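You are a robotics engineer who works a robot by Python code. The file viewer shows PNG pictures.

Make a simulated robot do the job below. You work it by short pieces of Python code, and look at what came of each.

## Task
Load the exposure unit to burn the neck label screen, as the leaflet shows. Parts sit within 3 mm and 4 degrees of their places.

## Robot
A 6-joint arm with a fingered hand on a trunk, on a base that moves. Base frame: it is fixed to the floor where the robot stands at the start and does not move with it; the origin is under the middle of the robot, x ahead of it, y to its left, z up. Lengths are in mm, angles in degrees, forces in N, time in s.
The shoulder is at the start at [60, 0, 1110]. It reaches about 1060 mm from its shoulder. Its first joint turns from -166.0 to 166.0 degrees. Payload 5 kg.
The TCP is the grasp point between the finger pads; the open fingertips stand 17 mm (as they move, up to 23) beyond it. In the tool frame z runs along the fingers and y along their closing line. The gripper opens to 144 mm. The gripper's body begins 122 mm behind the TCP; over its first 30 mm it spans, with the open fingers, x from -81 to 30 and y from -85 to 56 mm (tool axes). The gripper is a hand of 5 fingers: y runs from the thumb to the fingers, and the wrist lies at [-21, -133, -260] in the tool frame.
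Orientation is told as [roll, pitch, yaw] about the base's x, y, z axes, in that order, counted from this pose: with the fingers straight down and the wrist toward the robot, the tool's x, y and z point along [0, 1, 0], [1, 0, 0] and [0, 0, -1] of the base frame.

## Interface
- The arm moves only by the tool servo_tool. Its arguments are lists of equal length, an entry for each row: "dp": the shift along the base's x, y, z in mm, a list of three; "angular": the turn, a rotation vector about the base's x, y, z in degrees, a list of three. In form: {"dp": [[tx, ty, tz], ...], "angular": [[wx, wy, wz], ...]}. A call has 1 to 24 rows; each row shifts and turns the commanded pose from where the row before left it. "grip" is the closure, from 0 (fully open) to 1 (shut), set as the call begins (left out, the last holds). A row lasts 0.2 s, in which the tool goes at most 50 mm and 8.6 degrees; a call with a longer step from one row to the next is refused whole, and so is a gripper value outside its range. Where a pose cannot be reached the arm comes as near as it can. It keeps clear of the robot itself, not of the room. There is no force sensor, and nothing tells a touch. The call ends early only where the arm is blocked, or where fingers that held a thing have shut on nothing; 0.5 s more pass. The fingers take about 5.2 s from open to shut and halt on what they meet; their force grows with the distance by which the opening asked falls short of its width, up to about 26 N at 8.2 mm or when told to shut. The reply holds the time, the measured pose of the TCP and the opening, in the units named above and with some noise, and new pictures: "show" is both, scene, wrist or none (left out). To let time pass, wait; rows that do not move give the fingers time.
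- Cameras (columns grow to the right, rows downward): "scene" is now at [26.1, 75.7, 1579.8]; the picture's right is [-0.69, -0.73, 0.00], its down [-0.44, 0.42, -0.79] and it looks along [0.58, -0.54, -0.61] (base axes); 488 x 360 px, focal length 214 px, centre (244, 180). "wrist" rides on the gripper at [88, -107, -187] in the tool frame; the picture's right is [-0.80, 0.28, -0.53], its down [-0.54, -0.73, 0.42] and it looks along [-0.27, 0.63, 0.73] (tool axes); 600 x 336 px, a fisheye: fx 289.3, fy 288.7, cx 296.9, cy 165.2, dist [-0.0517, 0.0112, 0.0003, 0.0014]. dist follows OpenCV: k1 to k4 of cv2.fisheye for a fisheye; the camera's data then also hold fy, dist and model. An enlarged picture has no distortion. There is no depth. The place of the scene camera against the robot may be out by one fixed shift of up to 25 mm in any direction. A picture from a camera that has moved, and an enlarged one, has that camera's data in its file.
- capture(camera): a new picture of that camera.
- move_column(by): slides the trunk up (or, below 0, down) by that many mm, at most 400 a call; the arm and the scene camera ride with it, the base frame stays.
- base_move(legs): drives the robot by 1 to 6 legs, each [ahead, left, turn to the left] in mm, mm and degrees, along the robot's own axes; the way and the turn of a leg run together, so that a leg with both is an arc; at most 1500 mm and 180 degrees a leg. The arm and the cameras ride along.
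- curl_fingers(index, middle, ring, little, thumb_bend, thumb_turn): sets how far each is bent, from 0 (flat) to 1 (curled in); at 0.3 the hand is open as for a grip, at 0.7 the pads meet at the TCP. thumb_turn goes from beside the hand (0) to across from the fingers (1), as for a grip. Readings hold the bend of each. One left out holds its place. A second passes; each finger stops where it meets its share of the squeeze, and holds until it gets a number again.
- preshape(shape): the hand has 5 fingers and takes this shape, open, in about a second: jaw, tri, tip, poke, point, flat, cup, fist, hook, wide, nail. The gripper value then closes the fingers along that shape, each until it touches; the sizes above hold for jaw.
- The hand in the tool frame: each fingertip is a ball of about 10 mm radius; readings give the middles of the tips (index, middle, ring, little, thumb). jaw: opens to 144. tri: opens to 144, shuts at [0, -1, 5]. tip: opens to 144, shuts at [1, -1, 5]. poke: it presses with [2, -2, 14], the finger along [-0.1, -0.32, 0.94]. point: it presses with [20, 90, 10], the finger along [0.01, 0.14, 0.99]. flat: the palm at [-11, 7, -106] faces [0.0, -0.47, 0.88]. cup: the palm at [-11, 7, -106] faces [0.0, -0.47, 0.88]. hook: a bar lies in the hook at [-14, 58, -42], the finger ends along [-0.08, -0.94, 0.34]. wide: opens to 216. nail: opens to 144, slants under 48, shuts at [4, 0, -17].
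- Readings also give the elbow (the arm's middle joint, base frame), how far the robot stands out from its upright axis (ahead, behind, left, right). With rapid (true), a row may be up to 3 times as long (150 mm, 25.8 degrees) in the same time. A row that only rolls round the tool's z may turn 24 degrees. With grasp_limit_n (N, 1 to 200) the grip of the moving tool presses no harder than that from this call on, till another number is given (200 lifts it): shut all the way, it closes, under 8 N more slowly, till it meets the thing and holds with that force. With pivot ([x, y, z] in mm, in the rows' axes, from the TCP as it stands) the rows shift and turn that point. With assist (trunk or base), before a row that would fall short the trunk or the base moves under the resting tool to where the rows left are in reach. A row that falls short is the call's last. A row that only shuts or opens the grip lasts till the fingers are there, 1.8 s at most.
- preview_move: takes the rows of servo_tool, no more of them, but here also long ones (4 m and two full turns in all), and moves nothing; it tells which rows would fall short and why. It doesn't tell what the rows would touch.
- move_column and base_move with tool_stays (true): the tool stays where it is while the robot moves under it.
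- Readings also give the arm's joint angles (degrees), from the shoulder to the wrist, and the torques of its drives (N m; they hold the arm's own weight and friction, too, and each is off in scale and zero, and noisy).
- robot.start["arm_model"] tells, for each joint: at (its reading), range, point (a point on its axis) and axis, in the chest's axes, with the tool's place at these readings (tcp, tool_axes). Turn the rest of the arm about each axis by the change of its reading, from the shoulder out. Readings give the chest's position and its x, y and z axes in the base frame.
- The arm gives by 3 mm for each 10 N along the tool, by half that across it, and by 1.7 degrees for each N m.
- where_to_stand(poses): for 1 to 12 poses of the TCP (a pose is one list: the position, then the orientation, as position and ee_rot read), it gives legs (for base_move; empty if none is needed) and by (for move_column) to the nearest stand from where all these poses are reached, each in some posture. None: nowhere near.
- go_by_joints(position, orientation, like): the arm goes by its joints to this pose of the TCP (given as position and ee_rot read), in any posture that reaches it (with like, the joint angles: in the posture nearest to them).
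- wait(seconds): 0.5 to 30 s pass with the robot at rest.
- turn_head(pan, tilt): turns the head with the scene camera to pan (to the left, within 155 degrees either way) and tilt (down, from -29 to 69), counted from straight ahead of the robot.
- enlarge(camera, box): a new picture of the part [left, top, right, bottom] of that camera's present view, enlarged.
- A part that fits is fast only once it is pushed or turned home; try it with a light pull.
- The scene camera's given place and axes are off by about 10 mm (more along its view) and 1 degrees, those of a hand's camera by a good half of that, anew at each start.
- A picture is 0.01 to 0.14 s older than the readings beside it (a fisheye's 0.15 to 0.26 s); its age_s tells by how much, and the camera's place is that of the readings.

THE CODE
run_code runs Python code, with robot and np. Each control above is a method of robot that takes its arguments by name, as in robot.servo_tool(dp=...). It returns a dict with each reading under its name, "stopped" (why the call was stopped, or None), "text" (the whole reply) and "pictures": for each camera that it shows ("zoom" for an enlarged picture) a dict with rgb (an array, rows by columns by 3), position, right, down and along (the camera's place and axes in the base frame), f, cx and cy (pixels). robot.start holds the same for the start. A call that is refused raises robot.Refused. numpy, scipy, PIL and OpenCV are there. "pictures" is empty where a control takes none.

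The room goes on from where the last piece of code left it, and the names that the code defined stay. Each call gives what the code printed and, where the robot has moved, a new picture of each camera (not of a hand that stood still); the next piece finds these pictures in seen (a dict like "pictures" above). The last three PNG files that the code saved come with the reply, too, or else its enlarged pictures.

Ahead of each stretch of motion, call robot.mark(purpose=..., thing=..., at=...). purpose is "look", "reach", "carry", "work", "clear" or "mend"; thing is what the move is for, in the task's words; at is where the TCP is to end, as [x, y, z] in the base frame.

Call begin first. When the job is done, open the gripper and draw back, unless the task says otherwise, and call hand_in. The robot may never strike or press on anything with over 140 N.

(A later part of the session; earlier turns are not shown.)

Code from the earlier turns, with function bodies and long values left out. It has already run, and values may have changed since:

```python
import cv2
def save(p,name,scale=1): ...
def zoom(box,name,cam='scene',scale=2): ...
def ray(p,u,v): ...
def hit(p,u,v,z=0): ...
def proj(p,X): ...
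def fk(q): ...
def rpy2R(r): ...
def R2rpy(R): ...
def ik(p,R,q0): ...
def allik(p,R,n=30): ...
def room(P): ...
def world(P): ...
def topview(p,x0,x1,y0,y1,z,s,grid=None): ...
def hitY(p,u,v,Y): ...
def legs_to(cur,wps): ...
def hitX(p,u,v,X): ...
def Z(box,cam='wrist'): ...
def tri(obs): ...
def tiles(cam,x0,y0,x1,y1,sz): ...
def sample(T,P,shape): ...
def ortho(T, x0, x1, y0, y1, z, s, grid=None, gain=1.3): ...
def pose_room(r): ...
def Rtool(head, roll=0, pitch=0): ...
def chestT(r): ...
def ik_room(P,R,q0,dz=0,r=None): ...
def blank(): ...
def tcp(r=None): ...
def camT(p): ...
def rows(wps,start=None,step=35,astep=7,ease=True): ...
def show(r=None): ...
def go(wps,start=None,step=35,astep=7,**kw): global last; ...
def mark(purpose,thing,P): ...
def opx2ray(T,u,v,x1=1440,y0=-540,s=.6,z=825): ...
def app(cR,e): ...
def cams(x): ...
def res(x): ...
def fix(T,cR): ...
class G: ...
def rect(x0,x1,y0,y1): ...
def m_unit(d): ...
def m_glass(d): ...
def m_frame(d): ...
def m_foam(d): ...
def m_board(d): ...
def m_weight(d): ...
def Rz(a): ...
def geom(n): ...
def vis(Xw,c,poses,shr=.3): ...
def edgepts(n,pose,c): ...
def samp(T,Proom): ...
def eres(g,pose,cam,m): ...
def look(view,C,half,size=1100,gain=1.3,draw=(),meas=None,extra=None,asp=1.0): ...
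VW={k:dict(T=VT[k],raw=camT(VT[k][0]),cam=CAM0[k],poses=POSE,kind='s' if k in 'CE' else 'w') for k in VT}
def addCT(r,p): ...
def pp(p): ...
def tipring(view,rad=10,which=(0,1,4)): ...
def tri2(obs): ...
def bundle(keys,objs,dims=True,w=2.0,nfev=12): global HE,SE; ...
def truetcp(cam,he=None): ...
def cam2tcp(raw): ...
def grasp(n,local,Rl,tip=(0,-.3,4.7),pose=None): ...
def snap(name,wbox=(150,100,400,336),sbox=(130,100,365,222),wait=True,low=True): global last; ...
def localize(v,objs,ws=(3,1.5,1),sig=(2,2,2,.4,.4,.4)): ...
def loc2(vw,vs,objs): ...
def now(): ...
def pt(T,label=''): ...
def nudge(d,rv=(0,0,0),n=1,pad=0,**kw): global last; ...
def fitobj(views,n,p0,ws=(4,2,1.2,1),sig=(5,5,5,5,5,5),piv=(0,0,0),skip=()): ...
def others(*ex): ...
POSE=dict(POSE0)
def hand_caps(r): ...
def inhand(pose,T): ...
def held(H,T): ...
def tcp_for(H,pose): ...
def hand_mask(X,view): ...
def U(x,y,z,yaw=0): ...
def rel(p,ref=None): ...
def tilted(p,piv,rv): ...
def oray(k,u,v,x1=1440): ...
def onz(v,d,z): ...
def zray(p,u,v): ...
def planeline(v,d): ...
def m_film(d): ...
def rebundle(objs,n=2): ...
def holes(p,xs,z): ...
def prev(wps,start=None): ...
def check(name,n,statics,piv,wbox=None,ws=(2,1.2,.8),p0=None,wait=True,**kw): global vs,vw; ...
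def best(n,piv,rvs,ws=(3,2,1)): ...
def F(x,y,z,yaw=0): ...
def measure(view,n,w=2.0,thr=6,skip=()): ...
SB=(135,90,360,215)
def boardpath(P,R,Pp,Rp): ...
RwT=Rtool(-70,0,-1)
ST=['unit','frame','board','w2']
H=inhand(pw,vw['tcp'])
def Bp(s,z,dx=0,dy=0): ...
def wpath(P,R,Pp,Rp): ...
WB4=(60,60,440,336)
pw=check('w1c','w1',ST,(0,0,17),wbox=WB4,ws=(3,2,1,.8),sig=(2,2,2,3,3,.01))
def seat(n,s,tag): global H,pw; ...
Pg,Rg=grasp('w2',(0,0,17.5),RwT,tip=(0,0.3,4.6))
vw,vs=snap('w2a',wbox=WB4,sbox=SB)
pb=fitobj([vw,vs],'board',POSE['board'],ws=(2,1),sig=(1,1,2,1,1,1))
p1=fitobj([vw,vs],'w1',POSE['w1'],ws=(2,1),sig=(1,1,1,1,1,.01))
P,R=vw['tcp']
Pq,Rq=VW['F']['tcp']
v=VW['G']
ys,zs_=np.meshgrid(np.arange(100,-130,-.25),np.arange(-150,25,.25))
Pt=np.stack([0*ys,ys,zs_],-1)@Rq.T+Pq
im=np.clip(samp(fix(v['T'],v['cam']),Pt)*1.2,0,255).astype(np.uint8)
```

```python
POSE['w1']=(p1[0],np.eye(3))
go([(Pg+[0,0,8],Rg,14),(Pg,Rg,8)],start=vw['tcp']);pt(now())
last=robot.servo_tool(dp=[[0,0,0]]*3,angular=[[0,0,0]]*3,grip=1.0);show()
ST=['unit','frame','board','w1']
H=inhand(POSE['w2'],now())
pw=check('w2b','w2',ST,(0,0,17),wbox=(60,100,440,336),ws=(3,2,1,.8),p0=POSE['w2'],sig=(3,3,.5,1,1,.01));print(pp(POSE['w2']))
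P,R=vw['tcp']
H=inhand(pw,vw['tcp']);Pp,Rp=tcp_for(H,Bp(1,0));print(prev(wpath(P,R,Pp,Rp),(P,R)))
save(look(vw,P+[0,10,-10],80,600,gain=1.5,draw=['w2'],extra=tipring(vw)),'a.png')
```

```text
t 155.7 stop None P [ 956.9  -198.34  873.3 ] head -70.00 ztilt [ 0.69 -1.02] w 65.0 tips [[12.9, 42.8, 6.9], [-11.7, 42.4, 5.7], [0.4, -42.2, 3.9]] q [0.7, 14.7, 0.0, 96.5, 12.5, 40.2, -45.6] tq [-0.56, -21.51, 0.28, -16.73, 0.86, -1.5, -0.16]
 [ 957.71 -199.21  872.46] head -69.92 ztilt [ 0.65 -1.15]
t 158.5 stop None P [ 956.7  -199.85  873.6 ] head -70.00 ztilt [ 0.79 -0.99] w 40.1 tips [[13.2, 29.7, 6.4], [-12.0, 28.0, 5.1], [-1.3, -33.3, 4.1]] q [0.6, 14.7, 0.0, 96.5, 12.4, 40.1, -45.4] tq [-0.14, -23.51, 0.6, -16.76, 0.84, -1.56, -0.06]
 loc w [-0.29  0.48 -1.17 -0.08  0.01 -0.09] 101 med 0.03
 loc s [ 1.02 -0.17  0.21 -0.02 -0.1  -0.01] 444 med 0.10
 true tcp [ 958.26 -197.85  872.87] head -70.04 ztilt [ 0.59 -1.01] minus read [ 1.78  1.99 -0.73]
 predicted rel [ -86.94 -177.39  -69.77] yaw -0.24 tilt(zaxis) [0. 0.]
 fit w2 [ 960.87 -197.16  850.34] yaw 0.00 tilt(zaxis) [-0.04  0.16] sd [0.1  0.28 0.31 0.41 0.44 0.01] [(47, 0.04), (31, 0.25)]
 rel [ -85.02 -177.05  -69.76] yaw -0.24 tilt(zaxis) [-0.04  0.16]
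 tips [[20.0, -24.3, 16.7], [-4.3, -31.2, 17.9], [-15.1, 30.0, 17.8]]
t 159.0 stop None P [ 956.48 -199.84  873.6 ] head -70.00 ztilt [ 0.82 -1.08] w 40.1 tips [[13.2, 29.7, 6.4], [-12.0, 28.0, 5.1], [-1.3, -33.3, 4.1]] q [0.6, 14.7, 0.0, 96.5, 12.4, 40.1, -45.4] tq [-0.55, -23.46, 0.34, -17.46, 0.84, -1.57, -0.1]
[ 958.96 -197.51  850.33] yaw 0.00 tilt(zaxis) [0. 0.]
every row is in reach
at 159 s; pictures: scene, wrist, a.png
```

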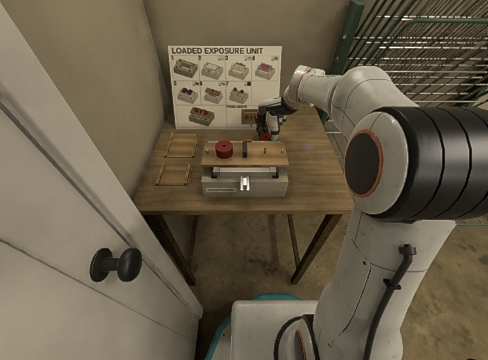

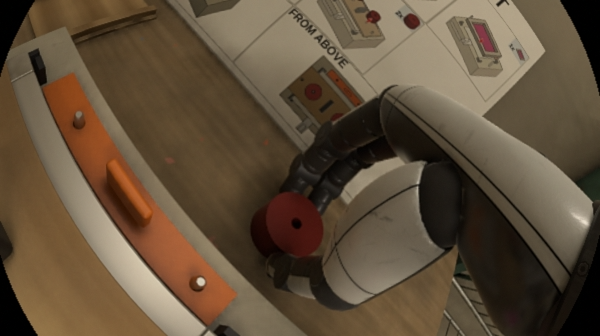

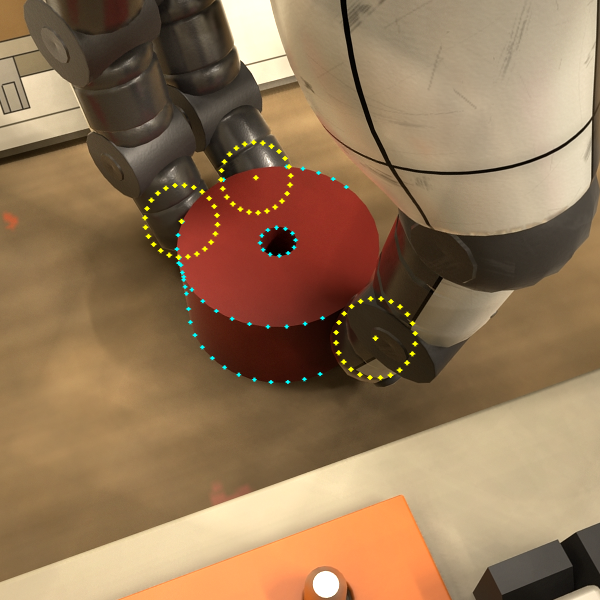

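```python
mark('carry','weight',Pp)
go(wpath(P,R,Pp,Rp),start=(P,R))
pw=check('w2c','w2',ST,(0,0,17),wbox=WB4,ws=(3,2,1,.8),sig=(2,2,2,3,3,.01))
pb=fitobj([vw,vs],'board',POSE['board'],ws=(1.5,1),sig=(1,1,1,1,1,1));print('board',pp(rel(pb)));POSE['board']=pb
print('to peg',pw[0]-Bp(1,0)[0])
P,R=vw['tcp']
save(np.hstack([look(vw,P+[0,10,-20],90,700,gain=1.4,draw=['w2','board']),look(vs,P+[0,10,-20],90,700,gain=1.1,draw=['w2','board'])]),'a.png')
```

```text
t 163.0 stop None P [ 983.81  -23.26 1003.4 ] head -70.00 ztilt [ 0.68 -0.71] w 38.6 tips [[13.2, 29.7, 6.4], [-13.5, 26.8, 5.2], [-0.8, -32.1, 3.4]] q [-3.3, -16.3, 0.0, 111.6, -1.5, 57.0, -37.1] tq [-0.36, -11.66, 0.62, -18.44, 0.95, -1.93, -0.08]
 loc w [-0.19  0.19 -0.16  0.03 -0.06  0.02] 388 med 0.10
 loc s [ 0.89 -0.06  0.36 -0.   -0.08 -0.04] 406 med 0.11
 true tcp [ 983.19  -22.45 1003.61] head -70.05 ztilt [ 0.65 -0.77] minus read [-0.63  0.81  0.21]
 predicted rel [-59.34  -1.65  60.98] yaw -0.25 tilt(zaxis) [-0.1  -0.08]
 fit w2 [985.8  -21.54 981.13] yaw -0.01 tilt(zaxis) [0.8  0.14] sd [0.08 0.25 0.29 0.43 0.38 0.01] [(44, 0.04), (45, 0.04)]
 rel [-59.36  -1.53  61.02] yaw -0.25 tilt(zaxis) [0.8  0.13]
 tips [[19.8, -24.4, 16.9], [-6.3, -30.8, 17.5], [-14.5, 28.9, 18.4]]
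t 163.5 stop None P [ 983.81  -23.26 1003.4 ] head -70.00 ztilt [ 0.68 -0.71] w 38.6 tips [[13.2, 29.7, 6.4], [-13.5, 26.8, 5.2], [-0.8, -32.1, 3.4]] q [-3.3, -16.3, 0.0, 111.6, -1.5, 57.0, -37.1] tq [-0.8, -12.21, 0.67, -18.28, 0.83, -1.86, -0.05]
 fit board [1044.58  -20.23  954.02] yaw -179.73 tilt(zaxis) [ 0.07 -0.04] sd [0.07 0.1  0.16 0.1  0.09 0.06] [(106, 0.07), (125, 0.18)]
board [-0.58 -0.47 33.92] yaw -179.98 tilt(zaxis) [ 0.07 -0.04]
to peg [ 1.19 -1.03 27.03]
at 164 s; pictures: scene, wrist, a.png
```

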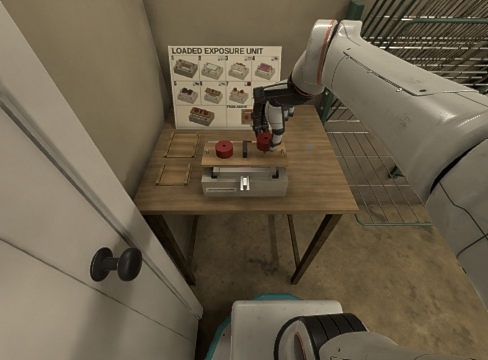

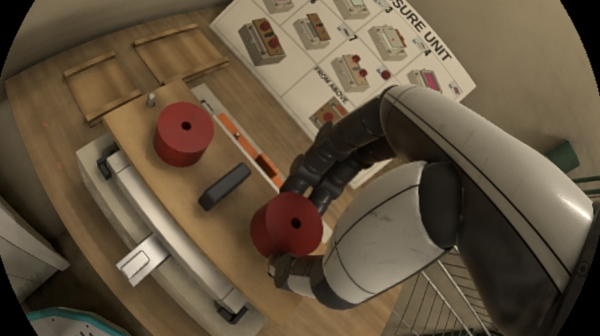

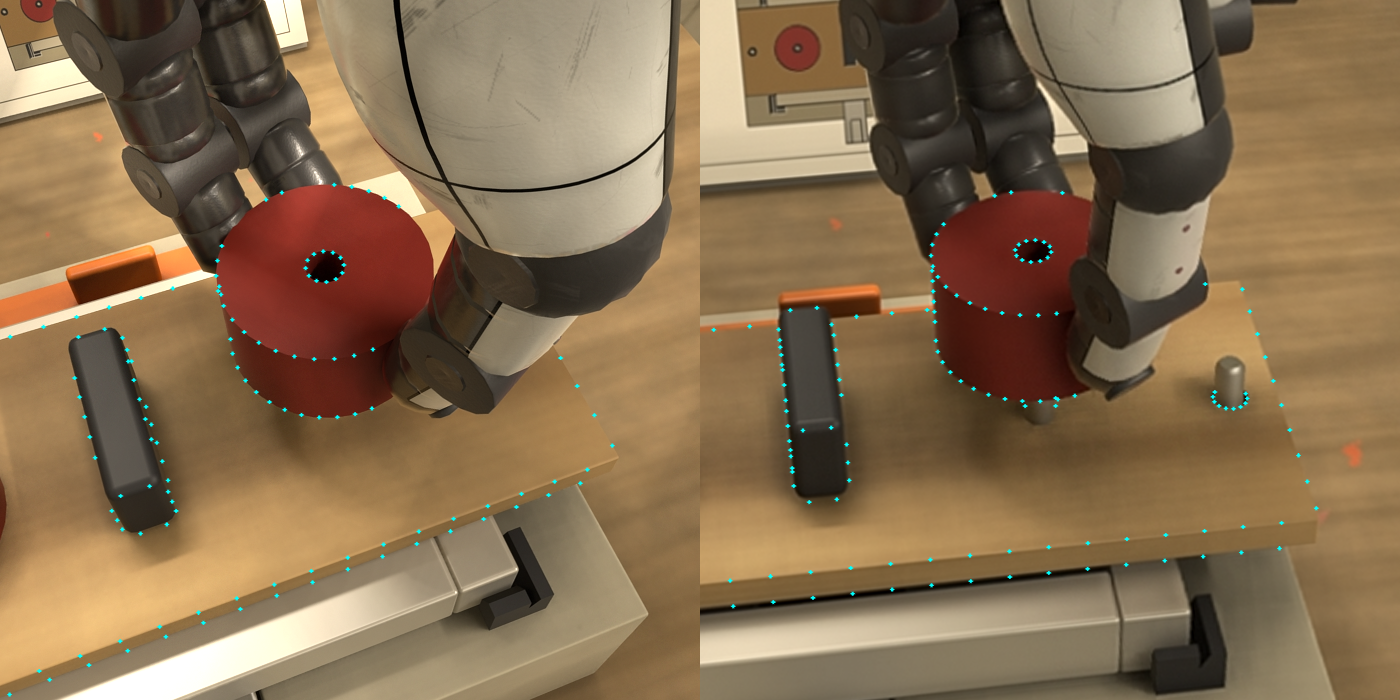

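```python
seat('w2',1,'w2')
```

```text
t 165.1 stop None P [982.66 -21.15 990.3 ] head -70.00 ztilt [ 0.68 -0.71] w 38.6 tips [[13.2, 29.7, 6.4], [-13.5, 26.8, 5.2], [0.3, -32.9, 4.1]] q [-3.2, -16.6, 0.0, 113.8, -0.3, 54.8, -37.3] tq [-0.72, -12.16, 0.31, -18.48, 0.87, -1.93, -0.03]
 loc w [-0.47  1.05 -0.97 -0.08 -0.13 -0.01] 383 med 0.11
 loc s [ 1.   -0.17  0.39 -0.01 -0.09 -0.04] 399 med 0.11
 true tcp [982.25 -20.7  989.59] head -70.03 ztilt [ 0.63 -0.77] minus read [-0.41  0.45 -0.81]
 predicted rel [-60.3    0.22  47.01] yaw -0.23 tilt(zaxis) [0.82 0.13]
 fit w2 [985.14 -19.76 967.09] yaw 0.01 tilt(zaxis) [0.83 0.09] sd [0.11 0.33 0.36 0.46 0.48 0.01] [(44, 0.03), (46, 0.04)]
 rel [-60.01   0.25  46.99] yaw -0.23 tilt(zaxis) [0.83 0.09]
 tips [[19.5, -24.5, 16.9], [-6.6, -30.8, 17.5], [-14.1, 30.0, 17.7]]
t 165.6 stop None P [982.66 -21.15 990.4 ] head -70.00 ztilt [ 0.68 -0.71] w 38.6 tips [[13.2, 29.7, 6.4], [-13.5, 26.8, 5.2], [0.3, -32.9, 4.1]] q [-3.2, -16.6, 0.0, 113.8, -0.3, 54.8, -37.3] tq [-0.38, -11.85, 0.16, -18.4, 0.85, -1.92, -0.16]
to peg [ 0.54  0.75 13.  ]
t 166.5 stop None P [982.85 -21.83 977.9 ] head -70.00 ztilt [ 0.68 -0.71] w 38.6 tips [[13.2, 29.7, 6.4], [-13.5, 26.8, 5.2], [0.3, -32.9, 4.1]] q [-3.1, -16.3, 0.0, 115.4, 0.9, 52.7, -37.4] tq [-0.64, -11.36, 0.45, -17.18, 0.8, -1.54, -0.1]
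 loc w [-0.56  1.58  0.   -0.01  0.01 -0.15] 379 med 0.15
 loc s [ 0.75 -0.19  0.52 -0.01 -0.05 -0.1 ] 397 med 0.10
 true tcp [981.87 -21.3  976.64] head -70.03 ztilt [ 0.65 -0.83] minus read [-0.91  0.12 -1.26]
 predicted rel [-60.38  -0.38  34.04] yaw -0.23 tilt(zaxis) [0.81 0.16]
 fit w2 [985.04 -20.37 954.28] yaw 0.01 tilt(zaxis) [ 0.13 -0.  ] sd [0.09 0.32 0.35 0.45 0.41 0.01] [(48, 0.03), (46, 0.03)]
 rel [-60.12  -0.36  34.18] yaw -0.23 tilt(zaxis) [ 0.13 -0.  ]
 tips [[19.4, -24.4, 16.6], [-6.7, -30.8, 17.5], [-14.1, 30.0, 17.7]]
t 167.0 stop None P [982.78 -21.42 977.9 ] head -70.10 ztilt [ 0.72 -0.8 ] w 38.6 tips [[13.2, 29.7, 6.4], [-13.5, 26.8, 5.2], [0.3, -32.9, 4.1]] q [-3.1, -16.4, 0.0, 115.5, 1.0, 52.6, -37.4] tq [-0.85, -10.83, -0.22, -17.49, 0.73, -1.58, -0.11]
to peg [0.43 0.14 0.18]
at 167 s; pictures: scene, wrist, a.png
```

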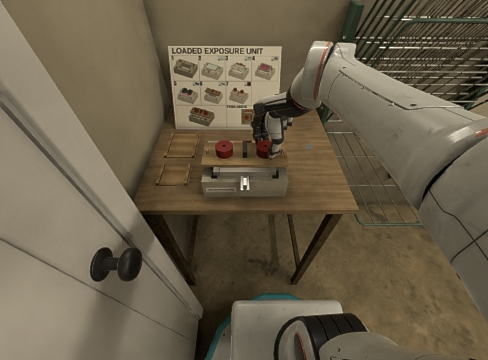

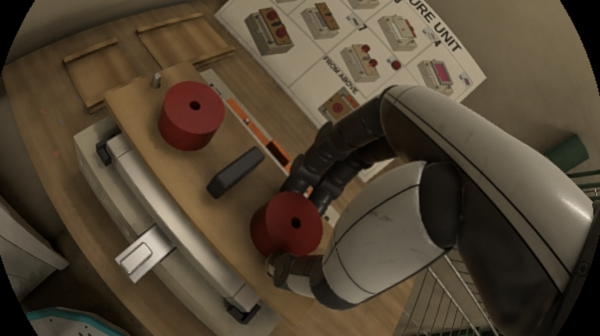

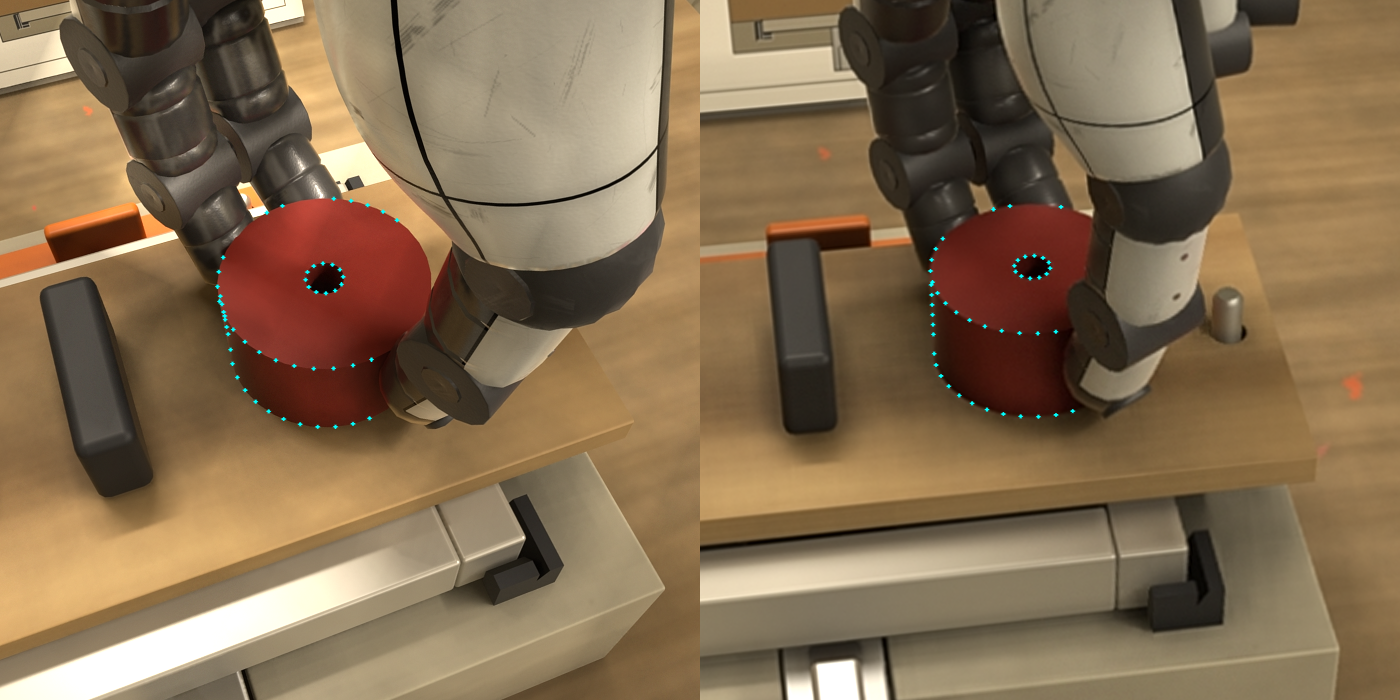

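```python
P,R=vw['tcp'];POSE['w2']=(pw[0],np.eye(3))
END=np.array([930,-25,1150.])
txt=prev([(P+[0,0,50],R),(END,R)],(P,R));print(txt)
if 'every row' not in txt: END=P+[0,-20,150];print(prev([(P+[0,0,50],R),(END,R)],(P,R)))
mark('clear','weight',END)
last=robot.servo_tool(dp=[[0,0,0]],angular=[[0,0,0]],grip=0.55);show()
go([(P+[0,0,22],R,11),(P+[0,0,50],R,28)],start=(P,R))
go([(END,R,25)],start=(P+[0,0,50],R),grip=0.0)
last=robot.wait(seconds=1.5);show()
vw,vs=snap('end',wbox=(60,60,400,336),sbox=(130,85,365,222),wait=False)
for v in (vw,vs): v['poses']=dict(POSE)
loc2(vw,vs,['unit'])
for n in ('glass','film','frame','board','w1','w2'):
    p=fitobj([vw,vs],n,POSE[n],ws=(2,1),sig=(2,2,2,1,1,.01 if n[0]=='w' else 1));print('==',n,pp(rel(p)))
save(look(vw,U(0,0,20)[0],160,1000,gain=1.3),'a.png');save(look(vs,(1060,-100,920),330,1400,gain=1.0,asp=.6),'b.png')
```

```text
every row is in reach

t 168.7 stop None P [982.61 -22.26 976.9 ] head -70.00 ztilt [ 0.68 -0.71] w 63.9 tips [[13.0, 41.4, 5.2], [-12.3, 42.0, 5.7], [0.0, -43.9, 4.1]] q [-3.2, -16.3, 0.0, 115.4, 0.9, 52.6, -37.3] tq [-0.81, -10.25, 0.54, -16.24, 0.6, -1.67, -0.1]
t 169.8 stop None P [ 982.41  -20.6  1027.2 ] head -70.10 ztilt [ 0.72 -0.8 ] w 63.9 tips [[13.0, 41.4, 5.2], [-12.3, 42.0, 5.7], [0.0, -43.9, 4.1]] q [-3.2, -16.5, 0.0, 108.6, -3.2, 60.7, -37.4] tq [-1.41, -10.38, 0.25, -16.41, 0.61, -1.51, -0.1]
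t 171.5 stop None P [ 928.52  -25.44 1151.  ] head -70.10 ztilt [ 0.81 -0.77] w 135.9 tips [[12.3, 82.1, 3.9], [-12.4, 82.3, 6.3], [0.0, -83.1, 3.2]] q [5.6, -11.5, 0.0, 86.5, -7.6, 83.8, -50.0] tq [-1.29, -10.71, 0.29, -15.76, 0.83, -1.24, -0.05]
t 173.2 stop None P [ 929.01  -25.55 1151.1 ] head -70.00 ztilt [ 0.68 -0.71] w 135.9 tips [[12.3, 82.1, 3.9], [-12.4, 82.3, 6.3], [0.0, -83.1, 3.2]] q [5.5, -11.5, 0.0, 86.4, -7.8, 83.9, -49.9] tq [-1.36, -11.13, 0.24, -15.51, 0.92, -1.29, -0.09]
 loc w [-1.92  0.71 -0.35  0.02  0.05  0.06] 212 med 0.07
 loc s [ 0.67 -0.05  0.04  0.   -0.07 -0.02] 151 med 0.09
 true tcp [ 928.99  -25.04 1150.59] head -70.08 ztilt [ 0.66 -0.82] minus read [-0.02  0.51 -0.51]
 fit glass [1045.2   -20.61  919.62] yaw 0.14 tilt(zaxis) [ 1.17 -0.11] sd [0.45 0.17 1.   0.51 0.39 0.29] [(45, 0.18), (56, 0.17)]
== glass [ 0.04 -0.86 -0.48] yaw -0.10 tilt(zaxis) [ 1.17 -0.12]
 fit film [1044.9   -98.09  924.3 ] yaw 0.07 tilt(zaxis) [ 0.21 -0.41] sd [0.14 0.21 0.3  0.45 0.37 0.25] [(66, 0.14), (24, 0.08)]
== film [ -0.59 -78.33   4.2 ] yaw -0.17 tilt(zaxis) [ 0.21 -0.41]
 fit frame [1045.66  -19.27  922.1 ] yaw 0.36 tilt(zaxis) [-0.28 -0.4 ] sd [0.14 0.13 0.27 0.16 0.18 0.11] [(67, 0.16), (56, 0.11)]
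== frame [0.51 0.49 2.  ] yaw 0.12 tilt(zaxis) [-0.28 -0.4 ]
 fit board [1044.73  -19.84  953.92] yaw 179.95 tilt(zaxis) [-0.03 -0.05] sd [0.07 0.08 0.13 0.11 0.08 0.06] [(134, 0.06), (129, 0.17)]
== board [-0.42 -0.08 33.82] yaw 179.71 tilt(zaxis) [-0.03 -0.05]
 fit w1 [1105.33  -19.83  954.06] yaw 0.00 tilt(zaxis) [-0.03  0.05] sd [0.12 0.17 0.17 0.28 0.27 0.01] [(78, 0.04), (79, 0.04)]
== w1 [60.18 -0.32 33.96] yaw -0.24 tilt(zaxis) [-0.03  0.05]
 fit w2 [985.12 -20.19 954.13] yaw -0.00 tilt(zaxis) [-0.01 -0.05] sd [0.14 0.17 0.17 0.28 0.32 0.01] [(70, 0.04), (79, 0.04)]
== w2 [-60.03  -0.18  34.03] yaw -0.24 tilt(zaxis) [-0.01 -0.05]
at 184 s; pictures: scene, wrist, a.png, b.png
```

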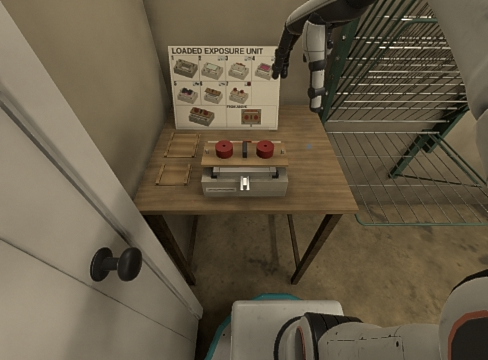

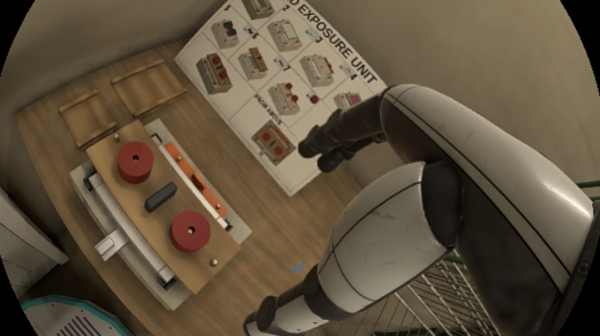

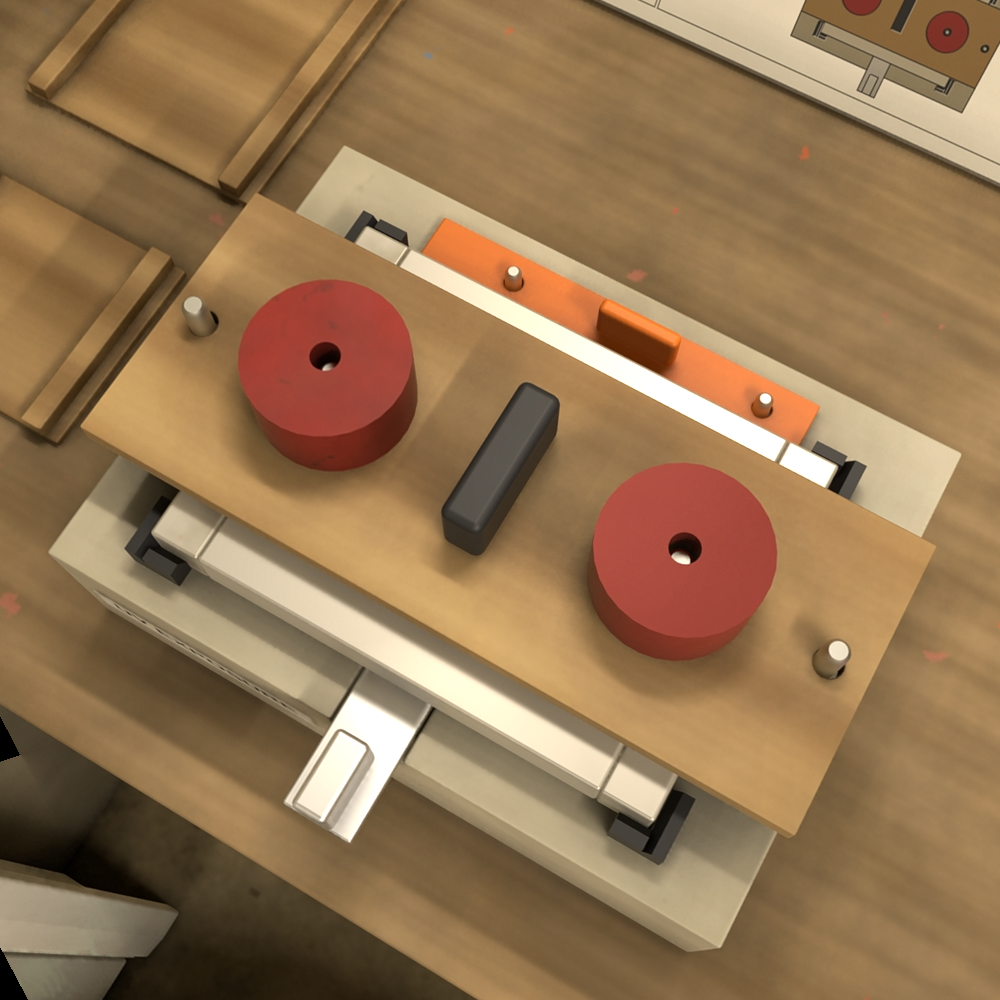

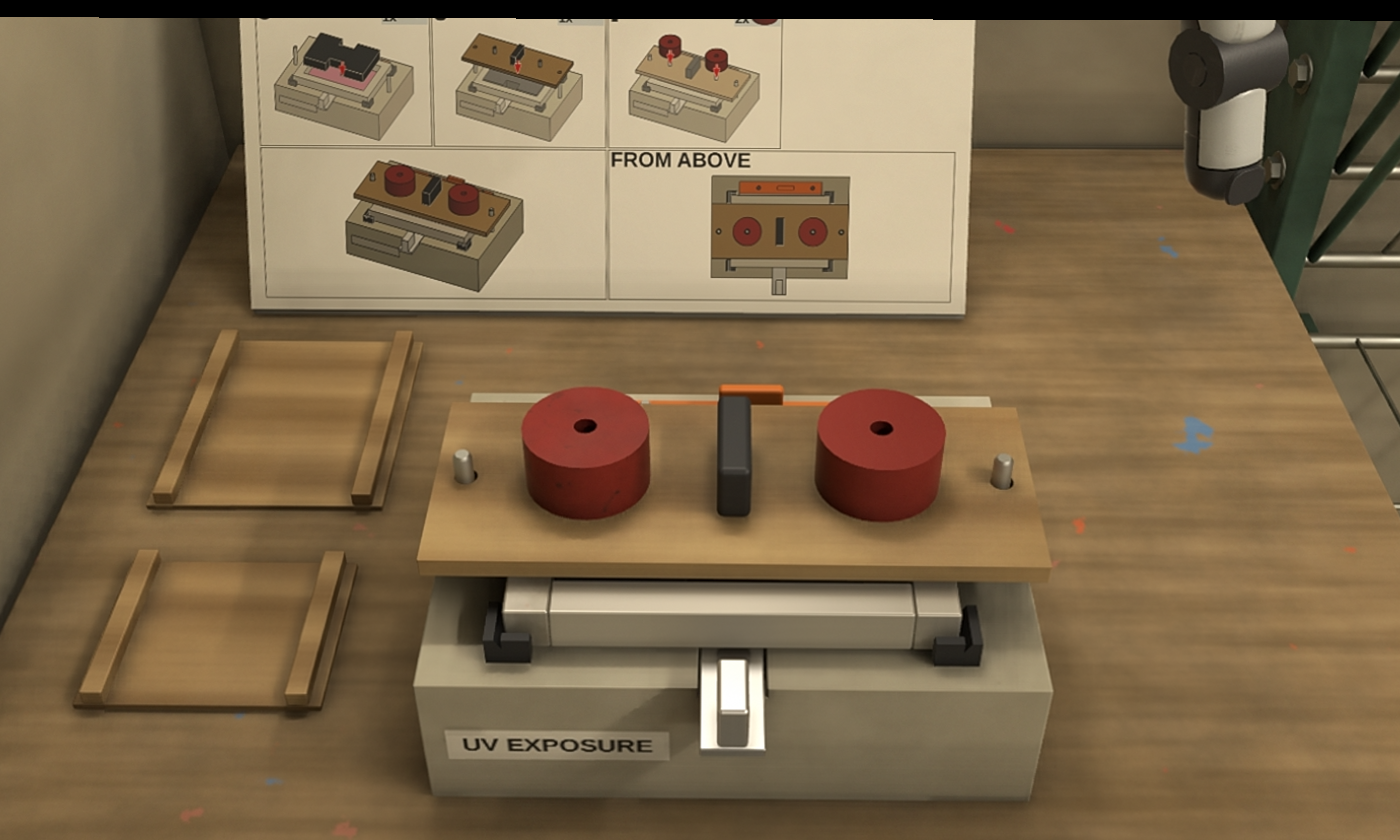

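Request:
hand_in()

```text
Handed in.
```

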